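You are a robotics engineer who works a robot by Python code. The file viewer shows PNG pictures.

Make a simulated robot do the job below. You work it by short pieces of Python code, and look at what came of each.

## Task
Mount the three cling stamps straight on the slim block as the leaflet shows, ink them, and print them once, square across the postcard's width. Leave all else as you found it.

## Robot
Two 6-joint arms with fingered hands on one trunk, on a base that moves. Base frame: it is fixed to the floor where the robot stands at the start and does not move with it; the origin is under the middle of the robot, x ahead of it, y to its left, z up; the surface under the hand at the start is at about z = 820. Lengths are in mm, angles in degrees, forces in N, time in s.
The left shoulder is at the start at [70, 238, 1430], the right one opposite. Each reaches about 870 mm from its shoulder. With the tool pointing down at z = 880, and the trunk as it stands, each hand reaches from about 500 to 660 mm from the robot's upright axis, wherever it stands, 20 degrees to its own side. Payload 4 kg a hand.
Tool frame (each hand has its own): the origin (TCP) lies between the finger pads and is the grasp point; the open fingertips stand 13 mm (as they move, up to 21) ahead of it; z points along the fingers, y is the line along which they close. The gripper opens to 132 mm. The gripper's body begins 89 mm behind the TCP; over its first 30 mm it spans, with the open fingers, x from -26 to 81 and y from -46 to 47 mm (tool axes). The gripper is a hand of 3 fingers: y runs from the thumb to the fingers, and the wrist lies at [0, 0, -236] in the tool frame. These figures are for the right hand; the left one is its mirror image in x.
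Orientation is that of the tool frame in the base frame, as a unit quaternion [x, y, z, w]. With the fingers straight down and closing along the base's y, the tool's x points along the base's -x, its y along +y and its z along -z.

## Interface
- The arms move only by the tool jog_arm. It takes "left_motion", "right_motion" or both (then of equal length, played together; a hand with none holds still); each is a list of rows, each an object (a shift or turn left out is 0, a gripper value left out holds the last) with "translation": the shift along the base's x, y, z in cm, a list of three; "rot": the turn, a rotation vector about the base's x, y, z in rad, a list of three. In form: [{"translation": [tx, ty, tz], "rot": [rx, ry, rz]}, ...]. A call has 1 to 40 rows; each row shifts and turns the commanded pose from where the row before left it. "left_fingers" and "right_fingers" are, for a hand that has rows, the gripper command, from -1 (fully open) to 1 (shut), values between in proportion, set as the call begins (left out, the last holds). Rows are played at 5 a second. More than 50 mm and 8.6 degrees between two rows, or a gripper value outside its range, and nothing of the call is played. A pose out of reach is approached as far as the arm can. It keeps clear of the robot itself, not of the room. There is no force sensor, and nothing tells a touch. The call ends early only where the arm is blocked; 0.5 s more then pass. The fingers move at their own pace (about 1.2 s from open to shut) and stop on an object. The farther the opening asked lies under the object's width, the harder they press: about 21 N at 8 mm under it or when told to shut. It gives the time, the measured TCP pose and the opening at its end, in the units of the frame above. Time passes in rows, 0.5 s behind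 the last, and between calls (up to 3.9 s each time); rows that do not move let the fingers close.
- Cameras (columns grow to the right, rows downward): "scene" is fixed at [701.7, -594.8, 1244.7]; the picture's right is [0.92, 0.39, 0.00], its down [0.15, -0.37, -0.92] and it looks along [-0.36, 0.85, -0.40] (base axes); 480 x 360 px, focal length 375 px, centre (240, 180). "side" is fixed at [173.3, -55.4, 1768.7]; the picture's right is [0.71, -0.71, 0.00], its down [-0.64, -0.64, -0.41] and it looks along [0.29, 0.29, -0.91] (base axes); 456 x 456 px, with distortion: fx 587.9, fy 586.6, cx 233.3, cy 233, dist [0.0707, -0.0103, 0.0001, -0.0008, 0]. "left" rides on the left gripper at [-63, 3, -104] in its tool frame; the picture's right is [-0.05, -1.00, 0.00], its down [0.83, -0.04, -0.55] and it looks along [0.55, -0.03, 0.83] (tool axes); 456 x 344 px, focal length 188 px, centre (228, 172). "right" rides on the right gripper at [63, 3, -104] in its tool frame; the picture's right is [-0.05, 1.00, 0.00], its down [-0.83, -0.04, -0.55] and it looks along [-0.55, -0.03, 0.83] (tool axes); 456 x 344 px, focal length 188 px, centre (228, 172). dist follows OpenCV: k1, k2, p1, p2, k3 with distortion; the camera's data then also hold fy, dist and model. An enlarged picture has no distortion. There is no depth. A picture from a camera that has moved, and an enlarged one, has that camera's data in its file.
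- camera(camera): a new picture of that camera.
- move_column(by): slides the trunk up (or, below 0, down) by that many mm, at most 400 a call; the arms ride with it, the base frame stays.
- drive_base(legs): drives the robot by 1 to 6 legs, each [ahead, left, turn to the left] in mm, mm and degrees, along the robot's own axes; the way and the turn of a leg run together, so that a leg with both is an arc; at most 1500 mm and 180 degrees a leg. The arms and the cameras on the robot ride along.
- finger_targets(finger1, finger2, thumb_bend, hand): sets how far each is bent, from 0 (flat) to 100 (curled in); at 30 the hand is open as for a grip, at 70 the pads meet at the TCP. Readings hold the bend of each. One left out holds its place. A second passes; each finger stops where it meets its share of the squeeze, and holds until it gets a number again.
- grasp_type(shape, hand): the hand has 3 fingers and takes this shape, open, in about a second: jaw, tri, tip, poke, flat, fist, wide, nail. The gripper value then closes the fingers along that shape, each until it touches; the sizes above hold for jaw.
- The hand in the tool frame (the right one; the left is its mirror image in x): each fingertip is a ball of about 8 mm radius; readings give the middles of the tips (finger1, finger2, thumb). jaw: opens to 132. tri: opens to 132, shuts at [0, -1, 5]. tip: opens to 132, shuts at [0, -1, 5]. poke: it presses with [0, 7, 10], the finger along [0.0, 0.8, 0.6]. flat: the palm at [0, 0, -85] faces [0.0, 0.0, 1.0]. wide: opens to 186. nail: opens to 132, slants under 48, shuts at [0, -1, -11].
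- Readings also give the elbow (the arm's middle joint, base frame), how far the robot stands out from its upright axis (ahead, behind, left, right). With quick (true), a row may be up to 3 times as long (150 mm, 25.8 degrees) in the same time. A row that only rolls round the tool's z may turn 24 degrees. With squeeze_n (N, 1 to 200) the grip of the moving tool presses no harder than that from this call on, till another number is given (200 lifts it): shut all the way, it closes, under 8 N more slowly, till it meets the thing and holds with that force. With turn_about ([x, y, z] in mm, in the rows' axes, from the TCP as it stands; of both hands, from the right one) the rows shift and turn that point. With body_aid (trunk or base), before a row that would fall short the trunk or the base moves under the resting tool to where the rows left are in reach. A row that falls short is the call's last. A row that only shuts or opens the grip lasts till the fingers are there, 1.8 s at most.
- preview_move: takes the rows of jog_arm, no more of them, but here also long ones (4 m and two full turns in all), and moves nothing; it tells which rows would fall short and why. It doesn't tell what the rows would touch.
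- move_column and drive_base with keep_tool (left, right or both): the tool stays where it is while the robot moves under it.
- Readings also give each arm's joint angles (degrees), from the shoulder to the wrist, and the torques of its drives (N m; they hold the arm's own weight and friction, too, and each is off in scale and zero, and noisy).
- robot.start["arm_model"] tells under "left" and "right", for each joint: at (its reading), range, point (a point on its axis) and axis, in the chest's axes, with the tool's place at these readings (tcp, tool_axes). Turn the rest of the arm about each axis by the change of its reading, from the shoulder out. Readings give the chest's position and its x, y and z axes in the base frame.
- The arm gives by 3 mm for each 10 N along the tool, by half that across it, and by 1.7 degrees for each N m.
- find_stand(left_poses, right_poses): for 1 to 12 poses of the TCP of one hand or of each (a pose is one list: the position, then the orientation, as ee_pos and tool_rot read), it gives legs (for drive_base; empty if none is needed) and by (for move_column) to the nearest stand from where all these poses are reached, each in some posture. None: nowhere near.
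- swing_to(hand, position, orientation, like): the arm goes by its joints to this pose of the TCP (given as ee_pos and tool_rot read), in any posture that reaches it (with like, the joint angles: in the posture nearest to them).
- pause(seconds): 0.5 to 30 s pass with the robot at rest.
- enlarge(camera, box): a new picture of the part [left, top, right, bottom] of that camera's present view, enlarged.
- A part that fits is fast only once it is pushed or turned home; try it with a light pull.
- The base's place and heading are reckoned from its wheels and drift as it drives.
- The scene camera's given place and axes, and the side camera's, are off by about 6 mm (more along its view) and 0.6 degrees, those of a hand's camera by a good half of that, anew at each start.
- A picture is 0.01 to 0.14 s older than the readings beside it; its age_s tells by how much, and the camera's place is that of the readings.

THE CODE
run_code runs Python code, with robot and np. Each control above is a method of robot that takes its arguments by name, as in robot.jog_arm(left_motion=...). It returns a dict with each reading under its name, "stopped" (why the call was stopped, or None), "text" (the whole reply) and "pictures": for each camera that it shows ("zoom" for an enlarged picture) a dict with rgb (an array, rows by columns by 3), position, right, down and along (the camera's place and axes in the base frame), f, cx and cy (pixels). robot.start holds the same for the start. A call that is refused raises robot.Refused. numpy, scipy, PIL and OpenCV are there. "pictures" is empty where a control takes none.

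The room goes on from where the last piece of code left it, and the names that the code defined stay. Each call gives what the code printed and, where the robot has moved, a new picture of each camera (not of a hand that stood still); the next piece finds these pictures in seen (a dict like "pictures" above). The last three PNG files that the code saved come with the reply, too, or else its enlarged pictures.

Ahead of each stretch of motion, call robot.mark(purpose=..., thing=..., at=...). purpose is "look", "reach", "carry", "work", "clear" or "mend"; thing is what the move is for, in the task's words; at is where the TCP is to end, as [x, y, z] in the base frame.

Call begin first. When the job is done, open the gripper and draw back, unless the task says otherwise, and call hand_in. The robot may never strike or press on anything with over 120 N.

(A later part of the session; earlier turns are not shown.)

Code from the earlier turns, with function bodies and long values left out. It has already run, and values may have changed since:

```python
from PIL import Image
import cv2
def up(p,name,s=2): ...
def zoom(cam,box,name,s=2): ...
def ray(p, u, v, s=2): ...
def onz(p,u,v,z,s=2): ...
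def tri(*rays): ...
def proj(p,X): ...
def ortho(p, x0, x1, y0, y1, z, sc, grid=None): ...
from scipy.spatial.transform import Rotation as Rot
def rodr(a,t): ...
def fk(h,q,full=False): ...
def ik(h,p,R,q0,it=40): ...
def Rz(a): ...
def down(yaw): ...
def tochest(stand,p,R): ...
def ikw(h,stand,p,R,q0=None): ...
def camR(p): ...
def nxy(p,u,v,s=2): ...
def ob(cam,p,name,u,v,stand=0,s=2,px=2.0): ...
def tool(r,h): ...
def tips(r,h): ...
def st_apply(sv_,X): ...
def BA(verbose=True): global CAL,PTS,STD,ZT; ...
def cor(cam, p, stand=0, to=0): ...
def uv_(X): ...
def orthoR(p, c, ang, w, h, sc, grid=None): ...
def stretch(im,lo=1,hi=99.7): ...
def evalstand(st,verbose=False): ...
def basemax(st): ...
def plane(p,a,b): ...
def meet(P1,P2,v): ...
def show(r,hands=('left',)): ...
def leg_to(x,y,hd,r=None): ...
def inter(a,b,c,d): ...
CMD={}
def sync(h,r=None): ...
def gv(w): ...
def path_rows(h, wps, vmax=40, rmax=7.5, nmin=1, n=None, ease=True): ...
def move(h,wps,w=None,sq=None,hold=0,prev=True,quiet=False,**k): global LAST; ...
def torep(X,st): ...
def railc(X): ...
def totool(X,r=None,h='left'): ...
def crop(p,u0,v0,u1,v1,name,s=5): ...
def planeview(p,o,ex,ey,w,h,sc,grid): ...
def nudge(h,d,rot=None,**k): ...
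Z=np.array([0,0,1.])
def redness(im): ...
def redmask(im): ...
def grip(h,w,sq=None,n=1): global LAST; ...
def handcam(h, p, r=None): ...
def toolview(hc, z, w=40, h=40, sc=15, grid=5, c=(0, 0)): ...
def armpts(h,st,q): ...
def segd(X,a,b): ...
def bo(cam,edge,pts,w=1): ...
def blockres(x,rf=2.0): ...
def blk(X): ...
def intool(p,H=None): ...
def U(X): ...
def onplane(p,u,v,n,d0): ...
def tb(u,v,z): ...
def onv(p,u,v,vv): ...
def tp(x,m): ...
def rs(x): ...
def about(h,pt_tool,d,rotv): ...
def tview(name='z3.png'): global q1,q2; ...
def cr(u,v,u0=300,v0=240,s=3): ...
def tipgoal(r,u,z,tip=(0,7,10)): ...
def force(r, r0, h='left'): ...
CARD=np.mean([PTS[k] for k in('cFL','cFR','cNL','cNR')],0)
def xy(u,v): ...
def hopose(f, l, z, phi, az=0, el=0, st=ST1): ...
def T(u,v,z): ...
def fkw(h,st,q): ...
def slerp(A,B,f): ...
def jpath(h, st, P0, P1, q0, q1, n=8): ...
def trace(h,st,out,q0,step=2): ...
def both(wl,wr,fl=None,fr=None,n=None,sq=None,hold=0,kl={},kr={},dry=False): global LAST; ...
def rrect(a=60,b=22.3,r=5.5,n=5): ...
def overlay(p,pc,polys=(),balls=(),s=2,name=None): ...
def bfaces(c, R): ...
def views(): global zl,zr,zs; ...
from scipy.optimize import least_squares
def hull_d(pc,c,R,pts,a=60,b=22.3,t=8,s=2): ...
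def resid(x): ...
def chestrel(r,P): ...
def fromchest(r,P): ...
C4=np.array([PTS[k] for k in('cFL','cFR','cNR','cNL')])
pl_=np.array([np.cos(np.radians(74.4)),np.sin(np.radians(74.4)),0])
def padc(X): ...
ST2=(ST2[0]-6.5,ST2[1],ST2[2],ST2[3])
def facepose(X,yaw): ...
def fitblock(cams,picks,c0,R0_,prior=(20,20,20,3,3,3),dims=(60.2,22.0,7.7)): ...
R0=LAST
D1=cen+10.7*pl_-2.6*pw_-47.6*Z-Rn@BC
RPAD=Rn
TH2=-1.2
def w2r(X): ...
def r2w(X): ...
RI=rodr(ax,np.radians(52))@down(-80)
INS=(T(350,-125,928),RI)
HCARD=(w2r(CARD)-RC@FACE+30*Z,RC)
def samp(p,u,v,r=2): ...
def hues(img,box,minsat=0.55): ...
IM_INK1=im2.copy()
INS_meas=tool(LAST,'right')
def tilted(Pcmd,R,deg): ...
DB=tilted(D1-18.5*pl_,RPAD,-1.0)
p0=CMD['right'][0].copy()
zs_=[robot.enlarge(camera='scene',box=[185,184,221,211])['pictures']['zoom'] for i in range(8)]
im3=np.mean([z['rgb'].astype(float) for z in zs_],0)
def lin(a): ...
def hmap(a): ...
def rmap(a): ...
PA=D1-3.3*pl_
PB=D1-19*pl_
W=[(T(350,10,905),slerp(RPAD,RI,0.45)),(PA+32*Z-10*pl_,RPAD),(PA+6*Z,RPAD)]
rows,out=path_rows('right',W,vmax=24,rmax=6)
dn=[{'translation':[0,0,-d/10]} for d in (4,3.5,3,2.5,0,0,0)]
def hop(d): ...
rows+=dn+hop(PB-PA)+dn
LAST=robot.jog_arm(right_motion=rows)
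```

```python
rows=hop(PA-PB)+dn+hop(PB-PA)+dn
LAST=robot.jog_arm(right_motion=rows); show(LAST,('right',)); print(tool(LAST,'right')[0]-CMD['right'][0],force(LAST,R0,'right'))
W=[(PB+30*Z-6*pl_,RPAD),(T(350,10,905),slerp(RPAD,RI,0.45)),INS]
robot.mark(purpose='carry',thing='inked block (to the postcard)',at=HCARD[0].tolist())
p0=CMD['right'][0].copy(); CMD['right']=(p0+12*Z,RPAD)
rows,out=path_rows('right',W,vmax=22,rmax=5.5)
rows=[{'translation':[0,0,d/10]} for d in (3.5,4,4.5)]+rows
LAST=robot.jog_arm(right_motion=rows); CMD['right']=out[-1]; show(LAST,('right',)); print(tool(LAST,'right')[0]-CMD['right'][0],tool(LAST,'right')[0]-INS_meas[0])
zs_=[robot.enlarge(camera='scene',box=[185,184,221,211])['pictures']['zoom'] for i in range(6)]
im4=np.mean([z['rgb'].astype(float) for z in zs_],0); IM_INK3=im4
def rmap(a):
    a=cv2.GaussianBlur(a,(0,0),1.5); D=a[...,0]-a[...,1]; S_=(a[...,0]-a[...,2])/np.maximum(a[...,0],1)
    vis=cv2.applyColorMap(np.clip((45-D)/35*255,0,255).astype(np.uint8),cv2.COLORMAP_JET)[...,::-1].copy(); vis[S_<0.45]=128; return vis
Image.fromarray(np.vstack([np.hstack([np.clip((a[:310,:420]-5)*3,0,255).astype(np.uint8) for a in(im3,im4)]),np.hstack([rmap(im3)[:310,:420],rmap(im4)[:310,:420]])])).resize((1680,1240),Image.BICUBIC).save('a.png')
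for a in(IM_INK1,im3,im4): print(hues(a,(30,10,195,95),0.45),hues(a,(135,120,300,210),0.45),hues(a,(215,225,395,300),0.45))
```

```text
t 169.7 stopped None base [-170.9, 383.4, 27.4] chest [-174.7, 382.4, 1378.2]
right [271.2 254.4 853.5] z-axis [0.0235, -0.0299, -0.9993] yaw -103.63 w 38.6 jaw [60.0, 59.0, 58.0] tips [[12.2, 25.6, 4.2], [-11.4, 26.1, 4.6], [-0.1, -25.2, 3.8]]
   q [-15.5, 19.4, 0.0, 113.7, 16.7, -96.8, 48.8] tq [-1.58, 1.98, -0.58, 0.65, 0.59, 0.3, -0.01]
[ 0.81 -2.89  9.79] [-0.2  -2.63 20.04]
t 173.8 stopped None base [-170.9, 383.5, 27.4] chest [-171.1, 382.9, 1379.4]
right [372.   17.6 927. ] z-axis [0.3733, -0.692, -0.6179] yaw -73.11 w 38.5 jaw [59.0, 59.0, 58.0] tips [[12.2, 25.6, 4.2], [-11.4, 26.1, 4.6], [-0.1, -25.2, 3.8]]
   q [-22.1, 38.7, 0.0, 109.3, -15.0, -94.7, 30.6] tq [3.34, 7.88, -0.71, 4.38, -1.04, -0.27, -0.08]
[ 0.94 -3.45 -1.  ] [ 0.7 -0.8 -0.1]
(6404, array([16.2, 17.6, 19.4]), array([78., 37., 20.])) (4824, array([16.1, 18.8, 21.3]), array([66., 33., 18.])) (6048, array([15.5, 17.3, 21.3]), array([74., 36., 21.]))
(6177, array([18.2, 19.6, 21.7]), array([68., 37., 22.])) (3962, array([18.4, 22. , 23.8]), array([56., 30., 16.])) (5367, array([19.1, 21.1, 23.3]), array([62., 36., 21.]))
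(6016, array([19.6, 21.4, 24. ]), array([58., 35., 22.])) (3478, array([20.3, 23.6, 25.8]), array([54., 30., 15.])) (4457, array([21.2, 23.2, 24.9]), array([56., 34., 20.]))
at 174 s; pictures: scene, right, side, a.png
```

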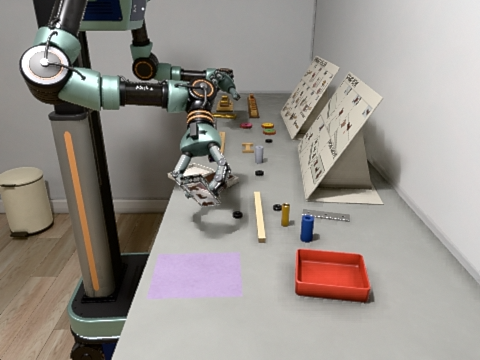

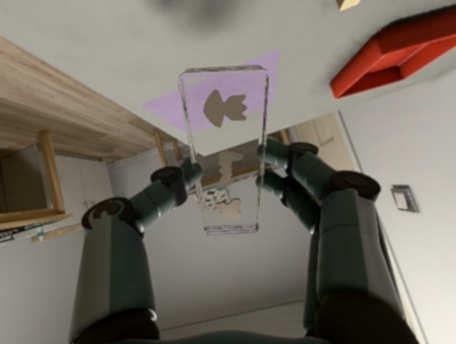

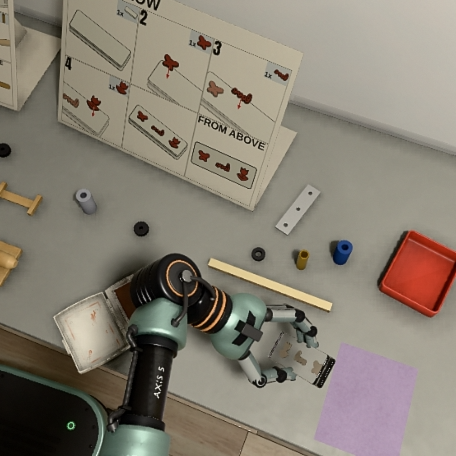

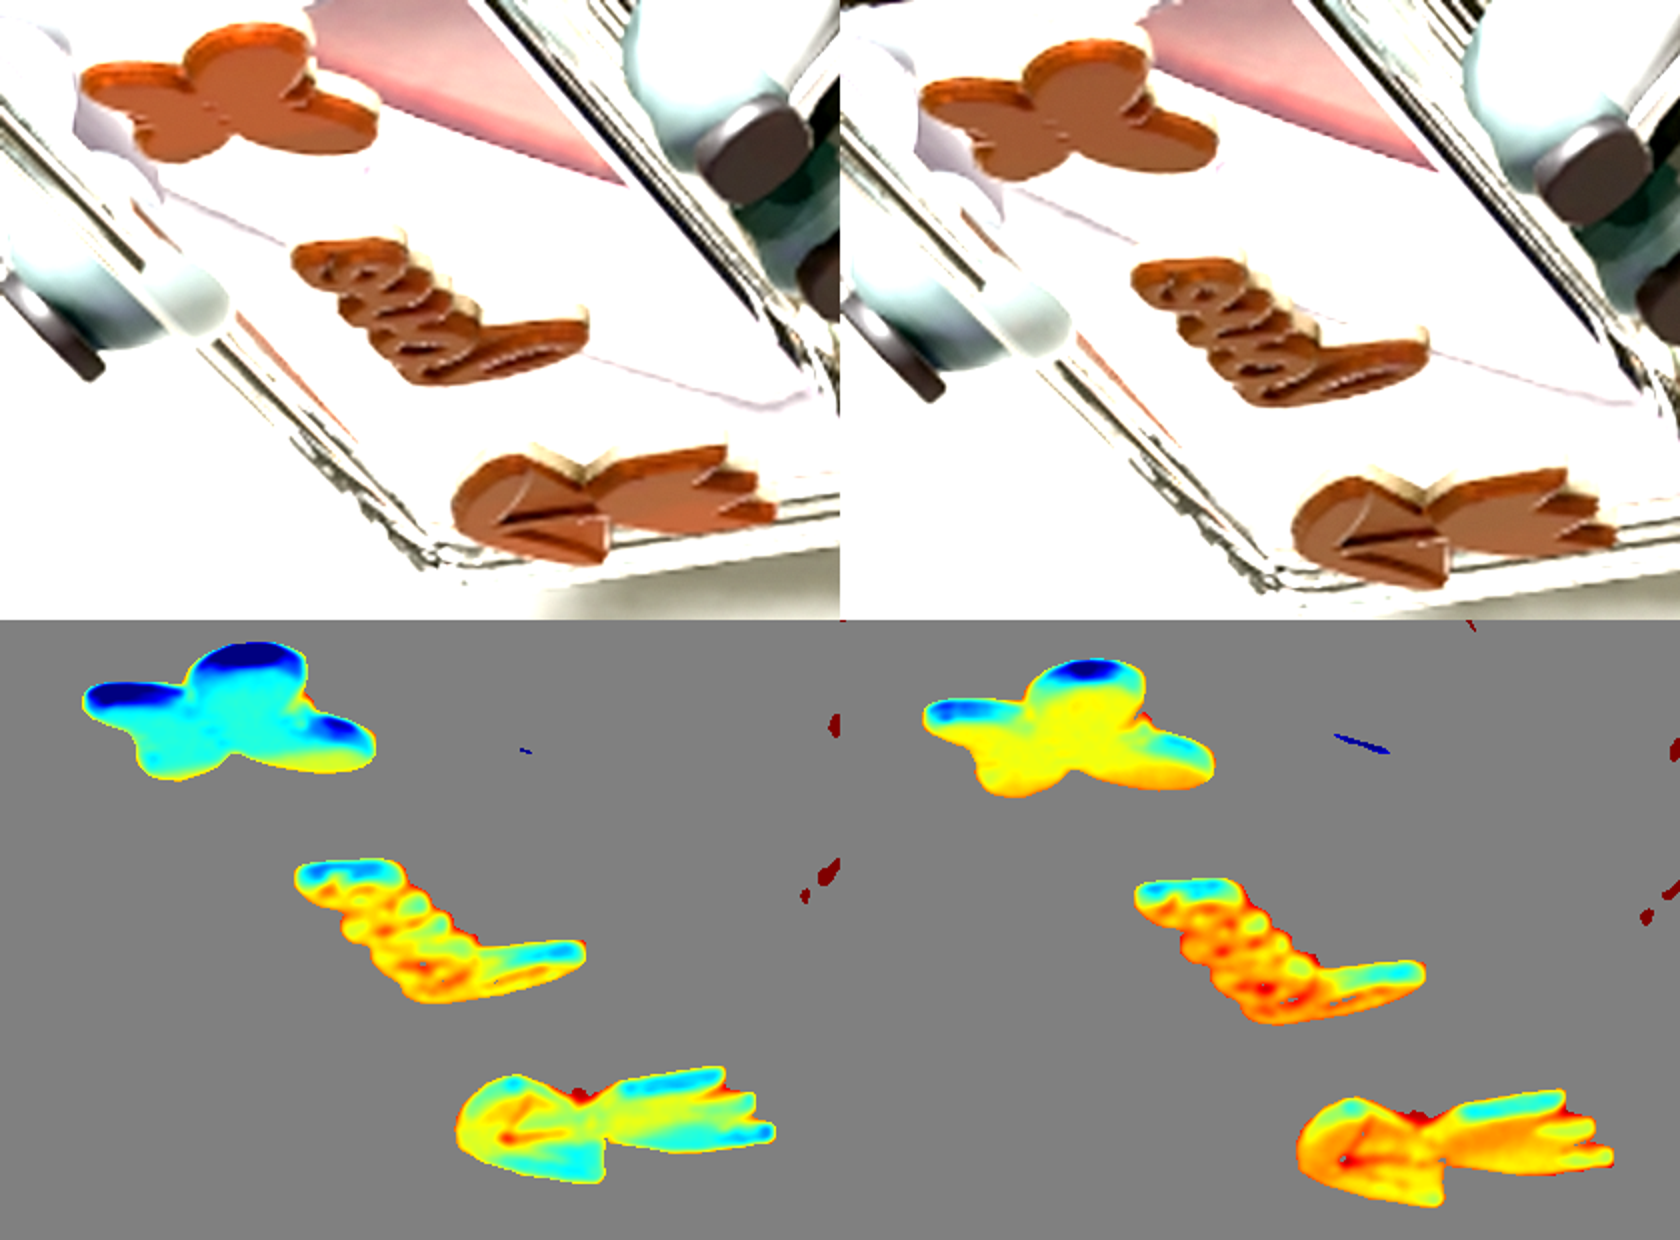

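```python
e1=PTS['cFR']-PTS['cFL']; e2=PTS['cNR']-PTS['cNL']; e3=PTS['cFL']-PTS['cNL']; e4=PTS['cFR']-PTS['cNR']
print([round(np.degrees(np.arctan2(e[1],e[0])),2) for e in(e1,e2,e3,e4)],[round(np.linalg.norm(e),1) for e in(e1,e2,e3,e4)])
RBt3=Rot.from_rotvec(np.radians([1.1,1.8,0.6])).as_matrix()
FACE=np.array([0.3,0.5,15.5])
RC=Rz(-TH2)@down(-64.8)@RBt3.T; HCARD=(w2r(CARD)-RC@FACE+25*Z,RC)
robot.mark(purpose='carry',thing='inked block (to the postcard)',at=HCARD[0].tolist())
mid=((INS[0]+HCARD[0])/2+8*Z,slerp(INS[1],RC,0.6))
move('right',[mid,HCARD],vmax=18,rmax=4.5)
zq=zoom('scene',[140,212,252,296],'a.png'); zp=zoom('side',[300,326,430,456],'b.png'); zr=zoom('right',[58,0,398,257],'c.png')
```

```text
[np.float64(-64.75), np.float64(-64.64), np.float64(25.16), np.float64(25.16)] [np.float64(126.1), np.float64(126.2), np.float64(158.9), np.float64(158.6)]
right hand would fall short: row 8, 10 (row 8: the arm can't take that pose from this posture; short by 10.0 mm and 3.0 degrees; another posture of the arm reaches the last pose; with body_aid the robot looks for a place from which the rows are in reach)
right fingertips at the last pose, as now bent (base frame): [[444.0, -76.0, 859.0], [455.0, -97.0, 858.0], [403.0, -110.0, 859.0]]
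t 176.5 stopped None base [-170.9, 383.5, 27.4] chest [-170.7, 382.6, 1379.0]
right [394.3 -28.2 907.4] z-axis [0.246, -0.3702, -0.8958] yaw -69.24 w 38.5 jaw [59.0, 59.0, 58.0] tips [[12.2, 25.6, 4.2], [-11.4, 26.1, 4.6], [-0.1, -25.2, 3.8]]
   q [-47.2, 88.6, 0.0, 101.9, 43.8, -54.5, 46.9] tq [4.98, 9.56, -0.69, -0.16, -0.51, -0.49, -0.05]
   meas-cmd [-31.39  67.42  46.21] [-19.73 -14.35  -7.7 ] rows 14
at 176 s; pictures: scene, right, side, a.png, b.png, c.png
```

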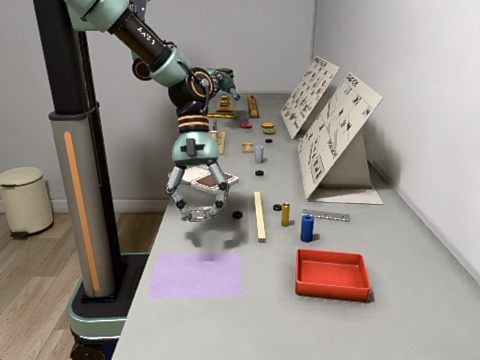

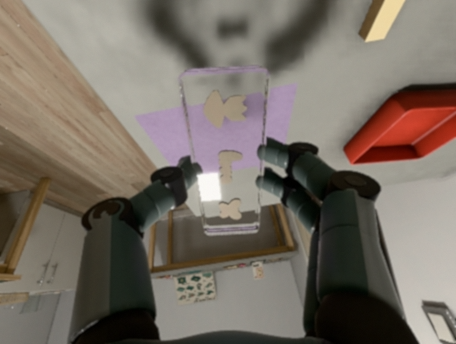

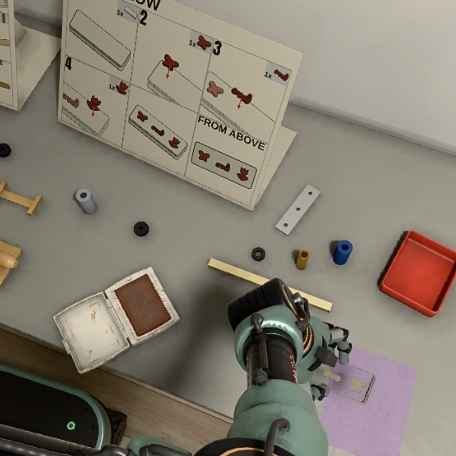

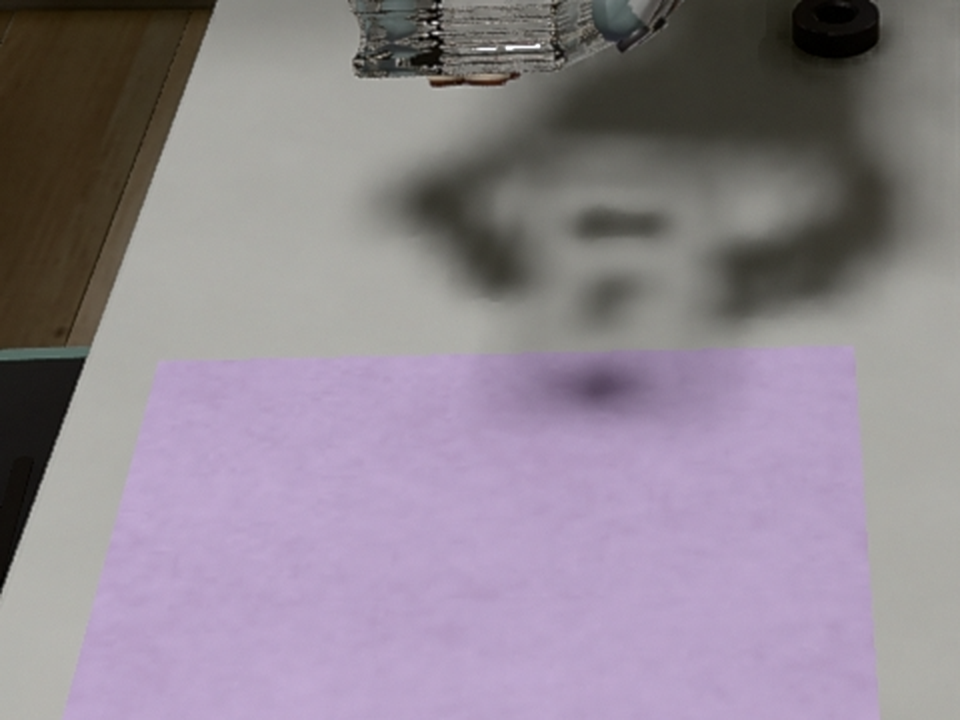

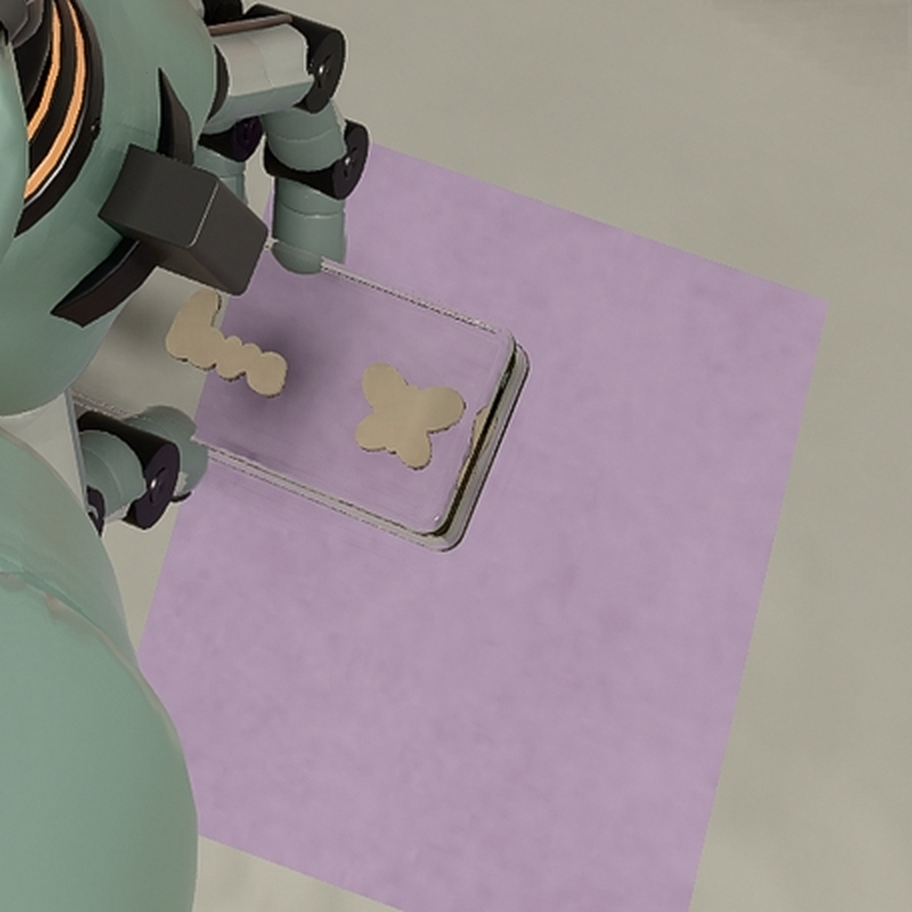

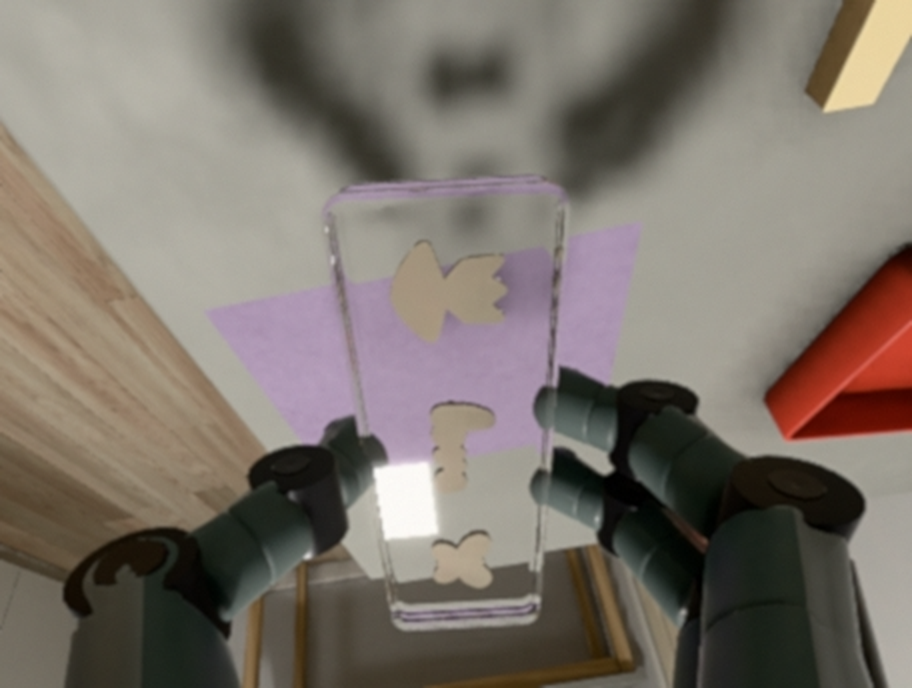

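```python
print(LAST['text'][:300])
ze=zoom('scene',[172,192,236,240],'a.png')
pv=robot.preview_move(right_motion=[{'translation':[0,0,0]}]); print(pv['text']); print(tips(LAST,'right'))
qR=np.array(LAST['right_joint angles']); sync('right')
qC,e,m=ikw('right',ST2,*HCARD,np.array([-11,63,0,58,72,-65,-30.])); print(qC,e,m)
WJ=jpath('right',ST2,CMD['right'],HCARD,qR,qC,8)
rows,out=path_rows('right',WJ,vmax=12,rmax=3.5); trace('right',ST2,out,qR,1)
print(robot.preview_move(right_motion=rows)['text'])
```

```text
time_s: 176.5
left_ee_pos: [138.5, 628.1, 1014.4]
left_tool_rot: [0.698, -0.112, 0.419, 0.57]
left_width: 65.2
left_shape: jaw
left_bend: [50.0, 50.0, 50.0]
left_fingertips: [[-12.1, 41.4, 5.0], [12.3, 41.0, 5.2], [-0.1, -42.5, 4.0]]
left_joint angles: [-4.3, 12.1, 0.0, 90.6, 102.2, -90.2, -139.1]
l
every row is in reach
right fingertips at the last pose, as now bent (base frame): [[416.0, -11.0, 903.0], [423.0, -32.0, 913.0], [371.0, -39.0, 903.0]]
[[415.77 -10.25 901.19]
 [422.82 -30.51 911.05]
 [371.84 -38.57 901.28]]
[ -9.17  62.28   0.    57.05  69.97 -65.68 -30.46] 0.00041863839611805463 49.31652135725051
0 tcp [ 352. -179.  907.] wr [ 333.  -76. 1119.] cam [352. -77. 974.] el [  89. -125. 1316.] tilt 26 [-40.  80.   0. 101.  41. -61.  38.] 0.0 26
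1 tcp [ 353. -183.  908.] wr [ 334.  -80. 1120.] cam [353. -81. 974.] el [  90. -125. 1316.] tilt 26 [-39.  80.   0. 100.  42. -60.  38.] 0.0 27
2 tcp [ 355. -192.  910.] wr [ 338.  -88. 1121.] cam [355. -89. 976.] el [  91. -125. 1317.] tilt 26 [-39.  80.   0.  99.  43. -60.  36.] 0.0 27
3 tcp [ 357. -203.  912.] wr [ 342.  -98. 1123.] cam [ 358. -100.  977.] el [  92. -125. 1316.] tilt 27 [-38.  80.   0.  97.  44. -60.  34.] 0.0 28
4 tcp [ 358. -214.  913.] wr [ 345. -109. 1124.] cam [ 360. -112.  979.] el [  92. -124. 1314.] tilt 27 [-37.  79.   0.  94.  45. -60.  31.] 0.0 29
5 tcp [ 359. -225.  915.] wr [ 349. -122. 1126.] cam [ 362. -123.  981.] el [  92. -124. 1312.] tilt 26 [-35.  79.   0.  92.  47. -60.  28.] 0.0 31
6 tcp [ 359. -237.  915.] wr [ 352. -135. 1128.] cam [ 363. -135.  982.] el [  91. -123. 1308.] tilt 26 [-34.  78.   0.  89.  49. -60.  24.] 0.0 32
7 tcp [ 358. -248.  915.] wr [ 354. -150. 1129.] cam [ 364. -148.  983.] el [  91. -122. 1303.] tilt 25 [-32.  77.   0.  86.  51. -60.  19.] 0.0 34
8 tcp [ 356. -260.  913.] wr [ 356. -167. 1130.] cam [ 363. -161.  984.] el [  90. -120. 1296.] tilt 23 [-29.  76.   0.  83.  53. -60.  13.] 0.0 37
9 tcp [ 353. -269.  908.] wr [ 357. -186. 1129.] cam [ 361. -174.  984.] el [  90. -117. 1285.] tilt 21 [-26.  74.   0.  78.  56. -61.   6.] 0.0 40
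10 tcp [ 351. -274.  901.] wr [ 356. -204. 1126.] cam [ 358. -183.  981.] el [  90. -113. 1273.] tilt 17 [-22.  71.   0.  74.  59. -62.  -2.] 0.0 44
11 tcp [ 350. -274.  893.] wr [ 355. -216. 1122.] cam [ 356. -188.  979.] el [  92. -109. 1263.] tilt 14 [-20.  69.   0.  70.  62. -63.  -8.] 0.0 46
12 tcp [ 349. -273.  885.] wr [ 353. -228. 1117.] cam [ 354. -191.  975.] el [  94. -105. 1253.] tilt 11 [-17.  68.   0.  66.  64. -63. -14.] 0.0 49
13 tcp [ 350. -268.  877.] wr [ 352. -235. 1111.] cam [ 353. -191.  972.] el [  98. -101. 1244.] tilt 8 [-14.  66.   0.  63.  66. -64. -20.] 0.0 51
14 tcp [ 352. -262.  870.] wr [ 350. -242. 1105.] cam [ 351. -190.  968.] el [ 101.  -97. 1236.] tilt 5 [-12.  64.   0.  60.  68. -65. -25.] 0.0 50
15 tcp [ 354. -257.  864.] wr [ 350. -245. 1100.] cam [ 351. -189.  965.] el [ 104.  -93. 1230.] tilt 3 [-10.  63.   0.  58.  69. -65. -29.] 0.0 50
16 tcp [ 355. -254.  861.] wr [ 350. -247. 1097.] cam [ 351. -188.  963.] el [ 106.  -92. 1227.] tilt 2 [ -9.  62.   0.  57.  70. -66. -30.] 0.0 49
min margin 26.402680349042413
every row is in reach
right fingertips at the last pose, as now bent (base frame): [[443.0, -74.0, 859.0], [454.0, -95.0, 859.0], [402.0, -108.0, 859.0]]
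at 176 s; pictures: scene, side, a.png
```

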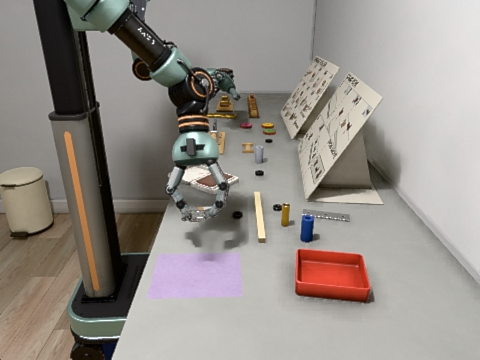

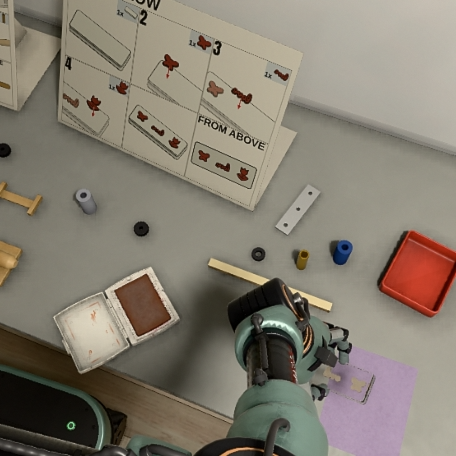

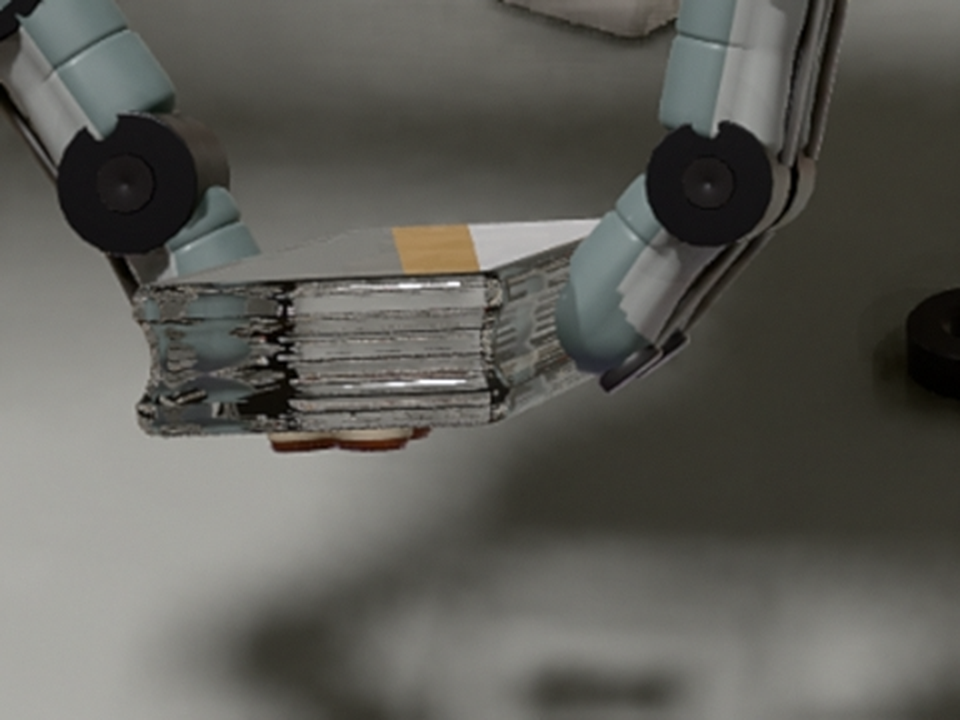

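```python
CMD['right']=(CMD['right'][0]+[-0.2,-0.9,1.8],CMD['right'][1])
via=(T(358,-232,903),slerp(CMD['right'][1],RC,0.2))
rows,out=path_rows('right',[via,HCARD],vmax=12,rmax=3.5); trace('right',ST2,out,qR,2)
pv=robot.preview_move(right_motion=rows)['text']; print(pv)
assert 'every row is in reach' in pv
LAST=robot.jog_arm(right_motion=rows); CMD['right']=out[-1]; show(LAST,('right',)); print(tool(LAST,'right')[0]-CMD['right'][0],np.degrees(Rot.from_matrix(tool(LAST,'right')[1]@RC.T).as_rotvec())@RC)
zq=zoom('scene',[145,222,249,300],'a.png'); zp=zoom('side',[300,326,430,456],'b.png'); zr=zoom('right',[28,0,428,302],'c.png')
```

```text
0 tcp [ 352. -180.  909.] wr [ 332.  -77. 1121.] cam [351. -78. 976.] el [  96. -126. 1326.] tilt 26 [-41.  82.   0. 101.  42. -59.  40.] 0.0 25
2 tcp [ 354. -195.  909.] wr [ 335.  -96. 1122.] cam [353. -95. 977.] el [ 109. -128. 1342.] tilt 25 [-44.  86.   0.  98.  47. -54.  39.] 0.0 22
4 tcp [ 357. -219.  906.] wr [ 339. -128. 1123.] cam [ 356. -121.  978.] el [ 106. -127. 1338.] tilt 23 [-43.  85.   0.  92.  52. -50.  30.] 0.0 23
6 tcp [ 358. -234.  902.] wr [ 340. -152. 1123.] cam [ 356. -139.  978.] el [  98. -126. 1326.] tilt 21 [-39.  82.   0.  87.  58. -50.  20.] 0.0 27
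8 tcp [ 357. -243.  894.] wr [ 342. -186. 1122.] cam [ 354. -157.  979.] el [  89. -122. 1301.] tilt 14 [-32.  77.   0.  80.  66. -52.   2.] 0.0 34
10 tcp [ 355. -251.  880.] wr [ 345. -218. 1113.] cam [ 352. -174.  974.] el [  88. -110. 1263.] tilt 8 [-22.  69.   0.  70.  70. -58. -15.] 0.0 44
12 tcp [ 355. -254.  864.] wr [ 349. -242. 1100.] cam [ 351. -186.  965.] el [ 102.  -95. 1232.] tilt 3 [-11.  63.   0.  59.  70. -64. -28.] 0.0 51
13 tcp [ 355. -254.  861.] wr [ 350. -247. 1097.] cam [ 351. -188.  963.] el [ 106.  -92. 1227.] tilt 2 [ -9.  62.   0.  57.  70. -66. -30.] 0.0 49
min margin 21.171736061732133
right hand would fall short: row 2 (row 2: the arm can't take that pose from this posture; short by 8.0 mm and 1.0 degrees; another posture of the arm reaches the last pose; with body_aid the robot looks for a place from which the rows are in reach)
right fingertips at the last pose, as now bent (base frame): [[444.0, -73.0, 857.0], [455.0, -95.0, 857.0], [403.0, -107.0, 858.0]]
Traceback (most recent call last):
  File "code136", line 5, in <module>
    assert 'every row is in reach' in pv
           ^^^^^^^^^^^^^^^^^^^^^^^^^^^^^
AssertionError
at 176 s; pictures: scene, side
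```

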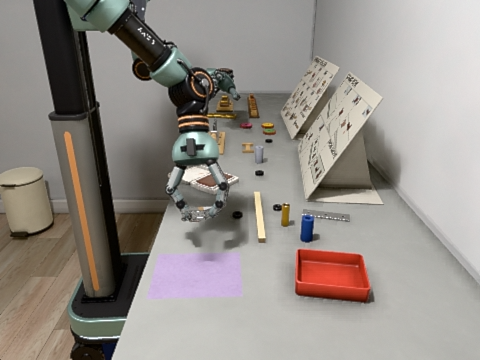

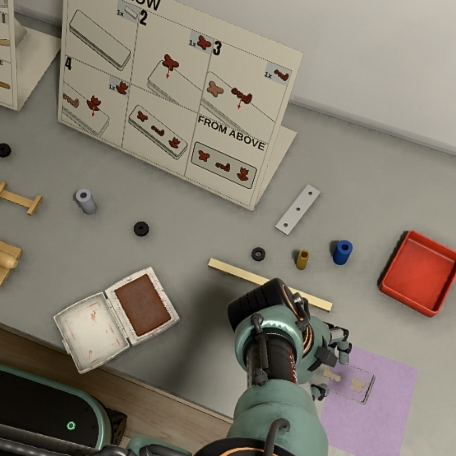

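```python
via=(T(368,-225,895),slerp(CMD['right'][1],RC,0.28))
rows,out=path_rows('right',[via,HCARD],vmax=12,rmax=3.5); trace('right',ST2,out,qR,2)
pv=robot.preview_move(right_motion=rows)['text']; print(pv)
assert 'every row is in reach' in pv
LAST=robot.jog_arm(right_motion=rows); CMD['right']=out[-1]; show(LAST,('right',)); print(tool(LAST,'right')[0]-CMD['right'][0],np.degrees(Rot.from_matrix(tool(LAST,'right')[1]@RC.T).as_rotvec())@RC)
zq=zoom('scene',[145,222,249,300],'a.png'); zp=zoom('side',[300,326,430,456],'b.png'); zr=zoom('right',[28,0,428,302],'c.png')
```

```text
0 tcp [ 352. -180.  909.] wr [ 332.  -77. 1121.] cam [351. -78. 976.] el [  96. -126. 1326.] tilt 26 [-41.  82.   0. 101.  42. -59.  40.] 0.0 25
2 tcp [ 359. -193.  907.] wr [ 340.  -96. 1121.] cam [358. -93. 976.] el [  91. -125. 1315.] tilt 25 [-38.  80.   0.  97.  45. -58.  33.] 0.0 28
4 tcp [ 368. -214.  900.] wr [ 350. -129. 1120.] cam [ 366. -118.  975.] el [  84. -119. 1291.] tilt 22 [-31.  75.   0.  90.  49. -58.  20.] 0.0 35
6 tcp [ 366. -229.  892.] wr [ 350. -159. 1117.] cam [ 364. -138.  973.] el [  83. -116. 1283.] tilt 18 [-29.  73.   0.  83.  56. -56.   9.] 0.0 37
8 tcp [ 362. -240.  882.] wr [ 349. -194. 1113.] cam [ 358. -158.  972.] el [  85. -111. 1267.] tilt 12 [-24.  70.   0.  75.  65. -57.  -6.] 0.0 42
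10 tcp [ 357. -249.  869.] wr [ 349. -228. 1104.] cam [ 354. -177.  967.] el [  94. -100. 1242.] tilt 5 [-15.  65.   0.  64.  69. -62. -22.] 0.0 51
12 tcp [ 355. -254.  861.] wr [ 350. -247. 1097.] cam [ 351. -188.  963.] el [ 106.  -92. 1227.] tilt 2 [ -9.  62.   0.  57.  70. -66. -30.] 0.0 49
min margin 24.527209546317287
every row is in reach
right fingertips at the last pose, as now bent (base frame): [[444.0, -73.0, 857.0], [455.0, -95.0, 857.0], [403.0, -107.0, 857.0]]
t 179.2 stopped None base [-170.9, 383.5, 27.4] chest [-169.8, 380.9, 1379.1]
right [426.  -95.7 862.9] z-axis [0.0314, -0.0215, -0.9993] yaw -62.91 w 38.5 jaw [59.0, 59.0, 58.0] tips [[12.2, 25.6, 4.2], [-11.4, 26.1, 4.6], [-0.1, -25.2, 3.8]]
   q [-11.7, 63.5, 0.0, 59.1, 71.4, -64.7, -28.9] tq [4.17, 14.89, -0.63, 1.46, -0.15, 0.0, 0.02]
[ 0.31 -0.08  1.71] [ 0.05 -0.11 -0.07]
at 179 s; pictures: scene, right, side, a.png, b.png, c.png
```

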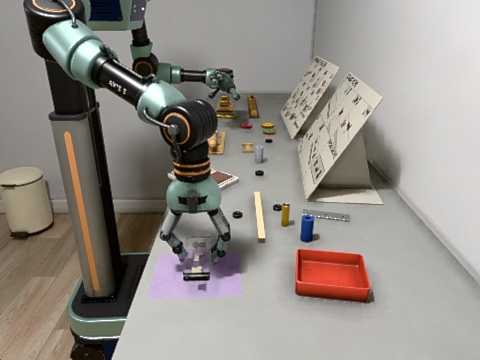

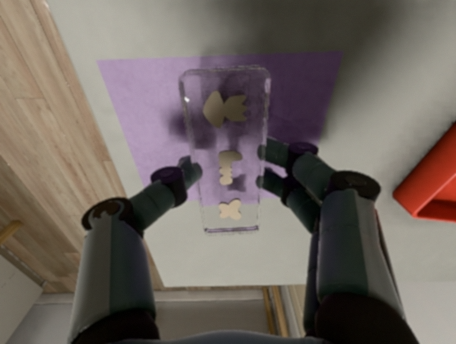

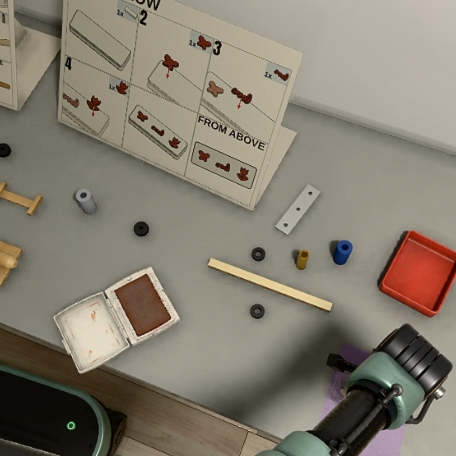

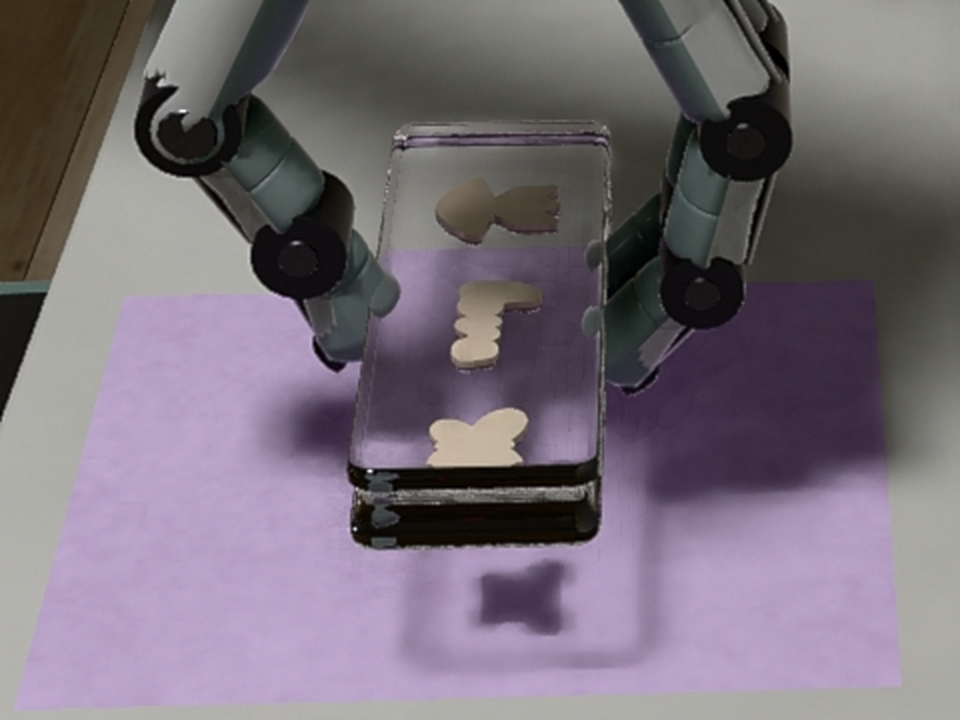

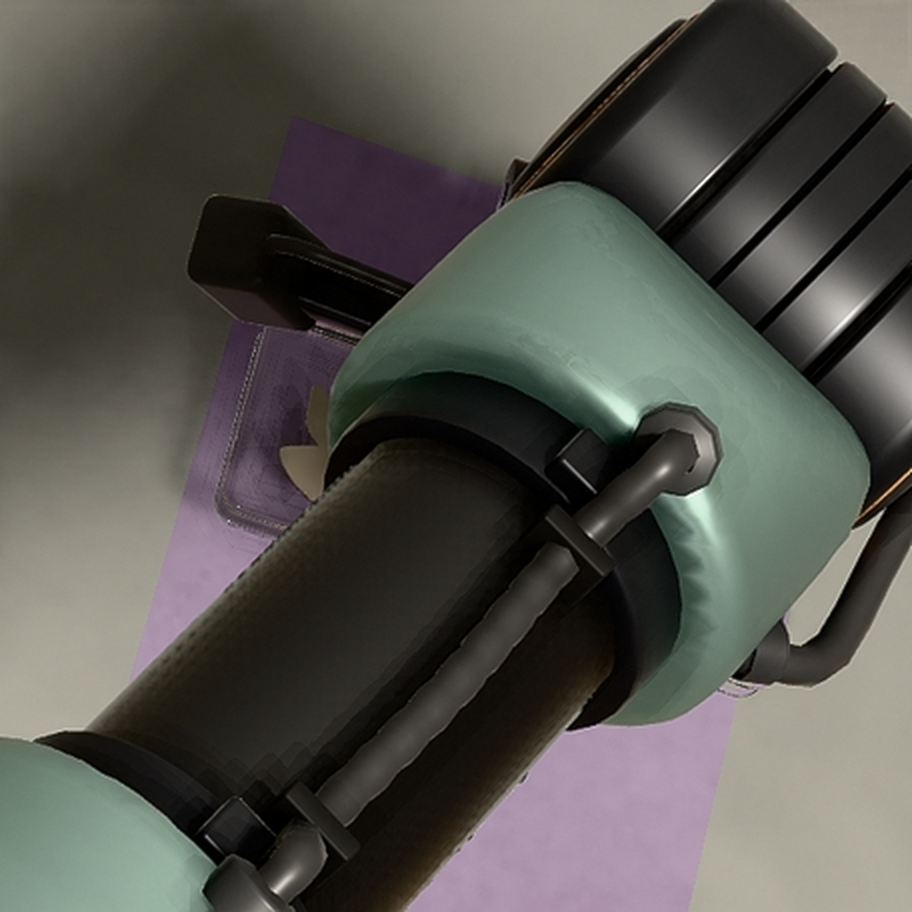

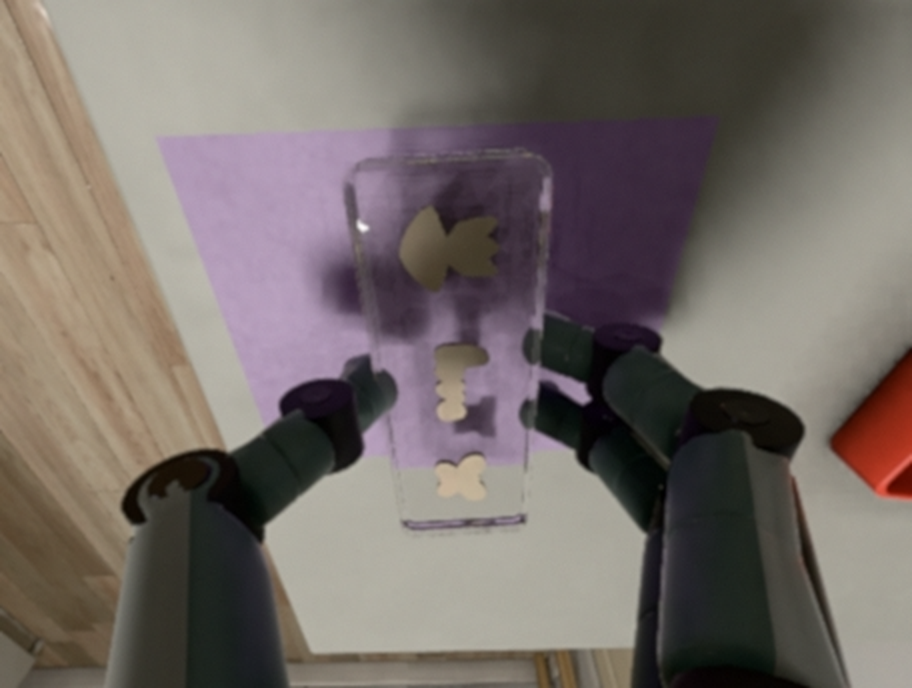

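```python
pR,RR=tool(LAST,'right'); c0=r2w(pR+RR@np.array([0.3,0.5,3.8])); R0_=Rz(TH2)@RR@RBt3
cr=np.array([np.cos(np.radians(-64.75)),np.sin(np.radians(-64.75)),0]); cu=np.array([-cr[1],cr[0],0])
def cardc(X): d=X-CARD; return np.round([d@cr,d@cu,X[2]],2)
zq_=zoom('scene',[165,230,225,290],'a.png')
# hand camera: pose from the card's edges
cr0=cor('right',zr,2,2); cr0=dict(cr0); cr0['position']=r2w(cr0['position'])
for k in('right','down','along'): cr0[k]=Rz(TH2)@cr0[k]
def camadj(x):
    q=dict(cr0); R=Rot.from_rotvec(np.radians(x[3:])).as_matrix(); q['position']=cr0['position']+x[:3]
    for k in('right','down','along'): q[k]=R@cr0[k]
    return q
def pl2(q,X): return (proj(q,X)+0.5)*2-0.5
def dline(q,A,B,pt): a,b=pl2(q,A),pl2(q,B); n=np.array([a[1]-b[1],b[0]-a[0]]); return (np.array(pt)-a)@n/np.linalg.norm(n)
def rs(x):
    q=camadj(x)
    return np.r_[pl2(q,PTS['cNL'])-[158,136.5],pl2(q,PTS['cFL'])-[716,117],dline(q,PTS['cNL'],PTS['cNR'],(262,421)),dline(q,PTS['cFL'],PTS['cFR'],(668,320)),dline(q,PTS['cNR'],PTS['cFR'],(380,456)),dline(q,PTS['cNR'],PTS['cFR'],(560,451)),x[:3]/3,x[3:]/0.7]
s=least_squares(rs,np.zeros(6)); print(np.round(s.x,2),np.round(s.fun,1)); crw=camadj(s.x)
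cams=[cor('scene',zq,0,0),cor('side',zp,0,0),crw]
picks=[[(392,142),(348,465),(350,530),(378,548),(578,544),(602,525),(611,140),(603,450),(420,122),(590,120)],[(250,342),(214,494),(240,530),(284,545)],[(345,190),(400,520),(552,185),(528,515),(380,157),(520,148),(420,535),(510,532)]]
c5,R5=fitblock(cams,picks,c0,R0_); print(cardc(c0),cardc(c5)); print('block r heading',np.degrees(np.arctan2(R5[1,0],R5[0,0]))-180,'r rise',np.degrees(R5[2,0]),'u rise',np.degrees(R5[2,1]))
overlay(zq,cams[0],bfaces(c5,R5)+[(C4,(0,255,255))],name='a.png'); overlay(zp,cams[1],bfaces(c5,R5)+[(C4,(0,255,255))],name='b.png'); overlay(zr,crw,bfaces(c5,R5)+[(C4,(0,255,255))],name='c.png')
```

```text
[ 2.64  0.28 -0.4   0.56  0.39  0.43] [ 0.1  0.1  2.2 -0.4  1.2 -4.  -1.7 -0.4  0.9  0.1 -0.1  0.8  0.6  0.6]
shift [ 2.74  1.05 -1.32] rot (block axes) [ 1.31 -0.83 -0.94] sd [0.1  0.13 0.17 0.49 0.17 0.1 ]
[-0.6  0.5  1.  -0.8 -0.4  1.4  2.7  0.9  0.3  1.1  2.4 -0.   2.9  3.  -1.3  1.3  0.9 -0.3 -2.8 -1.5 -2.2 -0.3]
[ -0.15   0.02 860.31] [  0.07   2.94 858.99]
block r heading -63.77917943523569 r rise -0.9272413989424773 u rise -1.370213336496514
at 179 s; pictures: a.png, b.png, c.png
```

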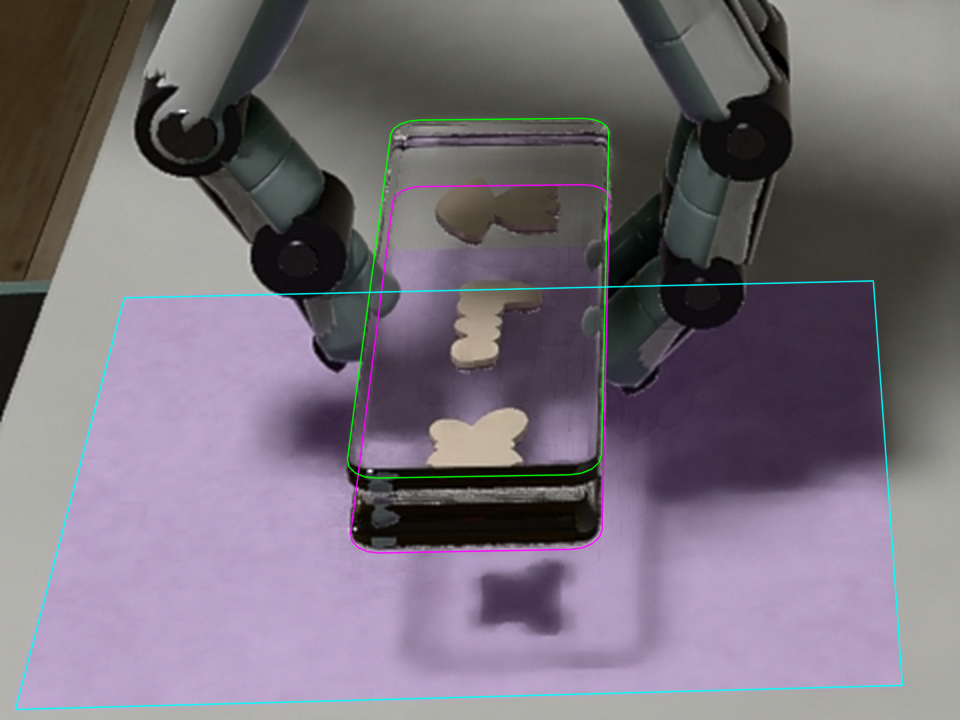

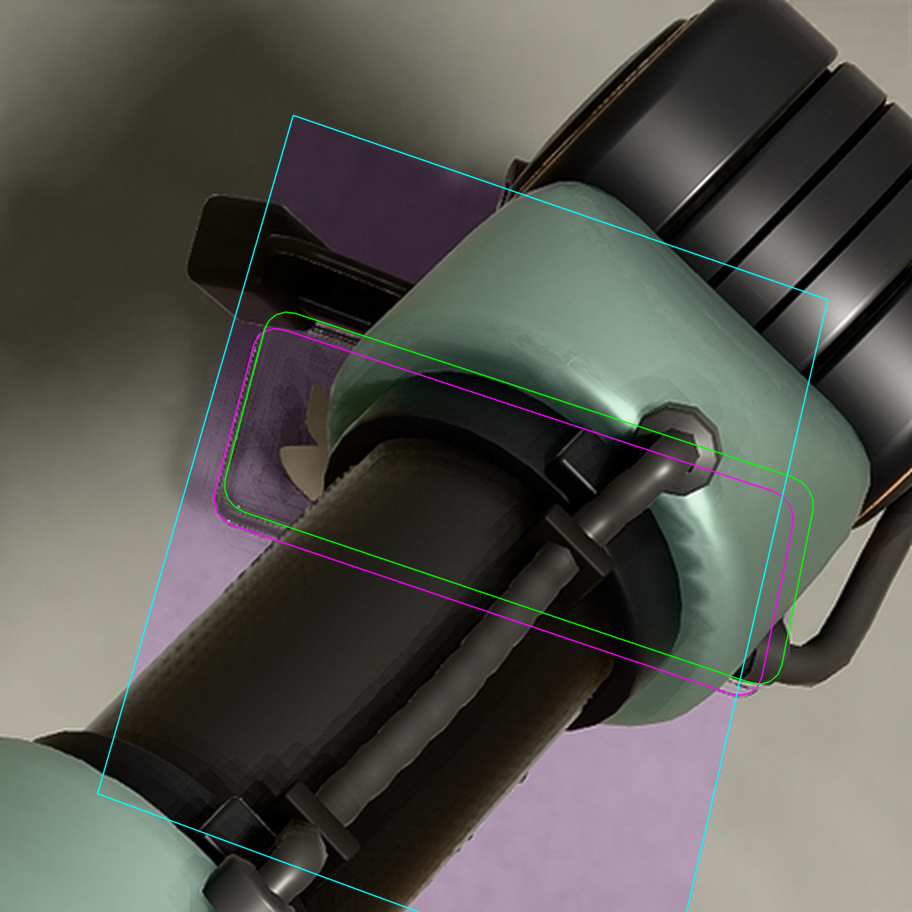

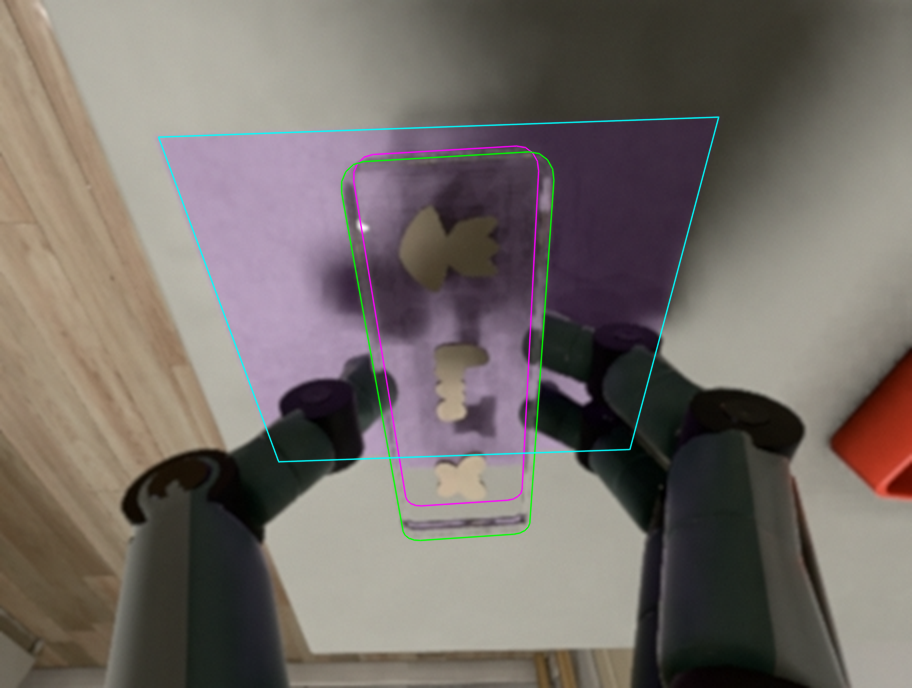

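```python
pc,Rcm=CMD['right']; N=pc+Rcm@FACE
Rn=Rz(-0.9)@rodr(Rcm[:,1],np.radians(0.6))@Rcm
P5=N-2.7*cu-20*Z-Rn@FACE
robot.mark(purpose='carry',thing='inked block (to the postcard)',at=P5.tolist())
rows,out=path_rows('right',[(P5+8*Z,Rn),(P5,Rn)],vmax=4.5)
pv=robot.preview_move(right_motion=rows+[{'translation':[0,0,-0.9]}]*2)['text']; print(pv); assert 'every row is in reach' in pv
LAST=robot.jog_arm(right_motion=rows); CMD['right']=out[-1]; show(LAST,('right',)); print(tool(LAST,'right')[0]-CMD['right'][0],np.degrees(Rot.from_matrix(tool(LAST,'right')[1]@Rn.T).as_rotvec())@Rn)
RPR=Rn; R0=LAST
zq=zoom('scene',[145,226,249,304],'a.png'); zp=zoom('side',[300,326,430,456],'b.png'); zr=zoom('right',[28,0,428,302],'c.png')
```

```text
every row is in reach
right fingertips at the last pose, as now bent (base frame): [[442.0, -75.0, 819.0], [453.0, -96.0, 819.0], [401.0, -108.0, 820.0]]
t 180.9 stopped None base [-170.9, 383.5, 27.4] chest [-169.8, 380.9, 1379.1]
right [423.4 -97.2 841.7] z-axis [0.0269, -0.0097, -0.9996] yaw -64.00 w 38.5 jaw [59.0, 59.0, 58.0] tips [[12.2, 25.6, 4.2], [-11.4, 26.1, 4.6], [-0.1, -25.2, 3.8]]
   q [-7.7, 59.8, 0.0, 54.1, 68.6, -64.6, -31.7] tq [4.65, 15.0, -0.64, 1.37, 0.03, -0.17, -0.08]
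[ 0.09 -0.29  0.51] [-0.05  0.03  0.12]
at 181 s; pictures: scene, right, side, a.png, b.png, c.png
```

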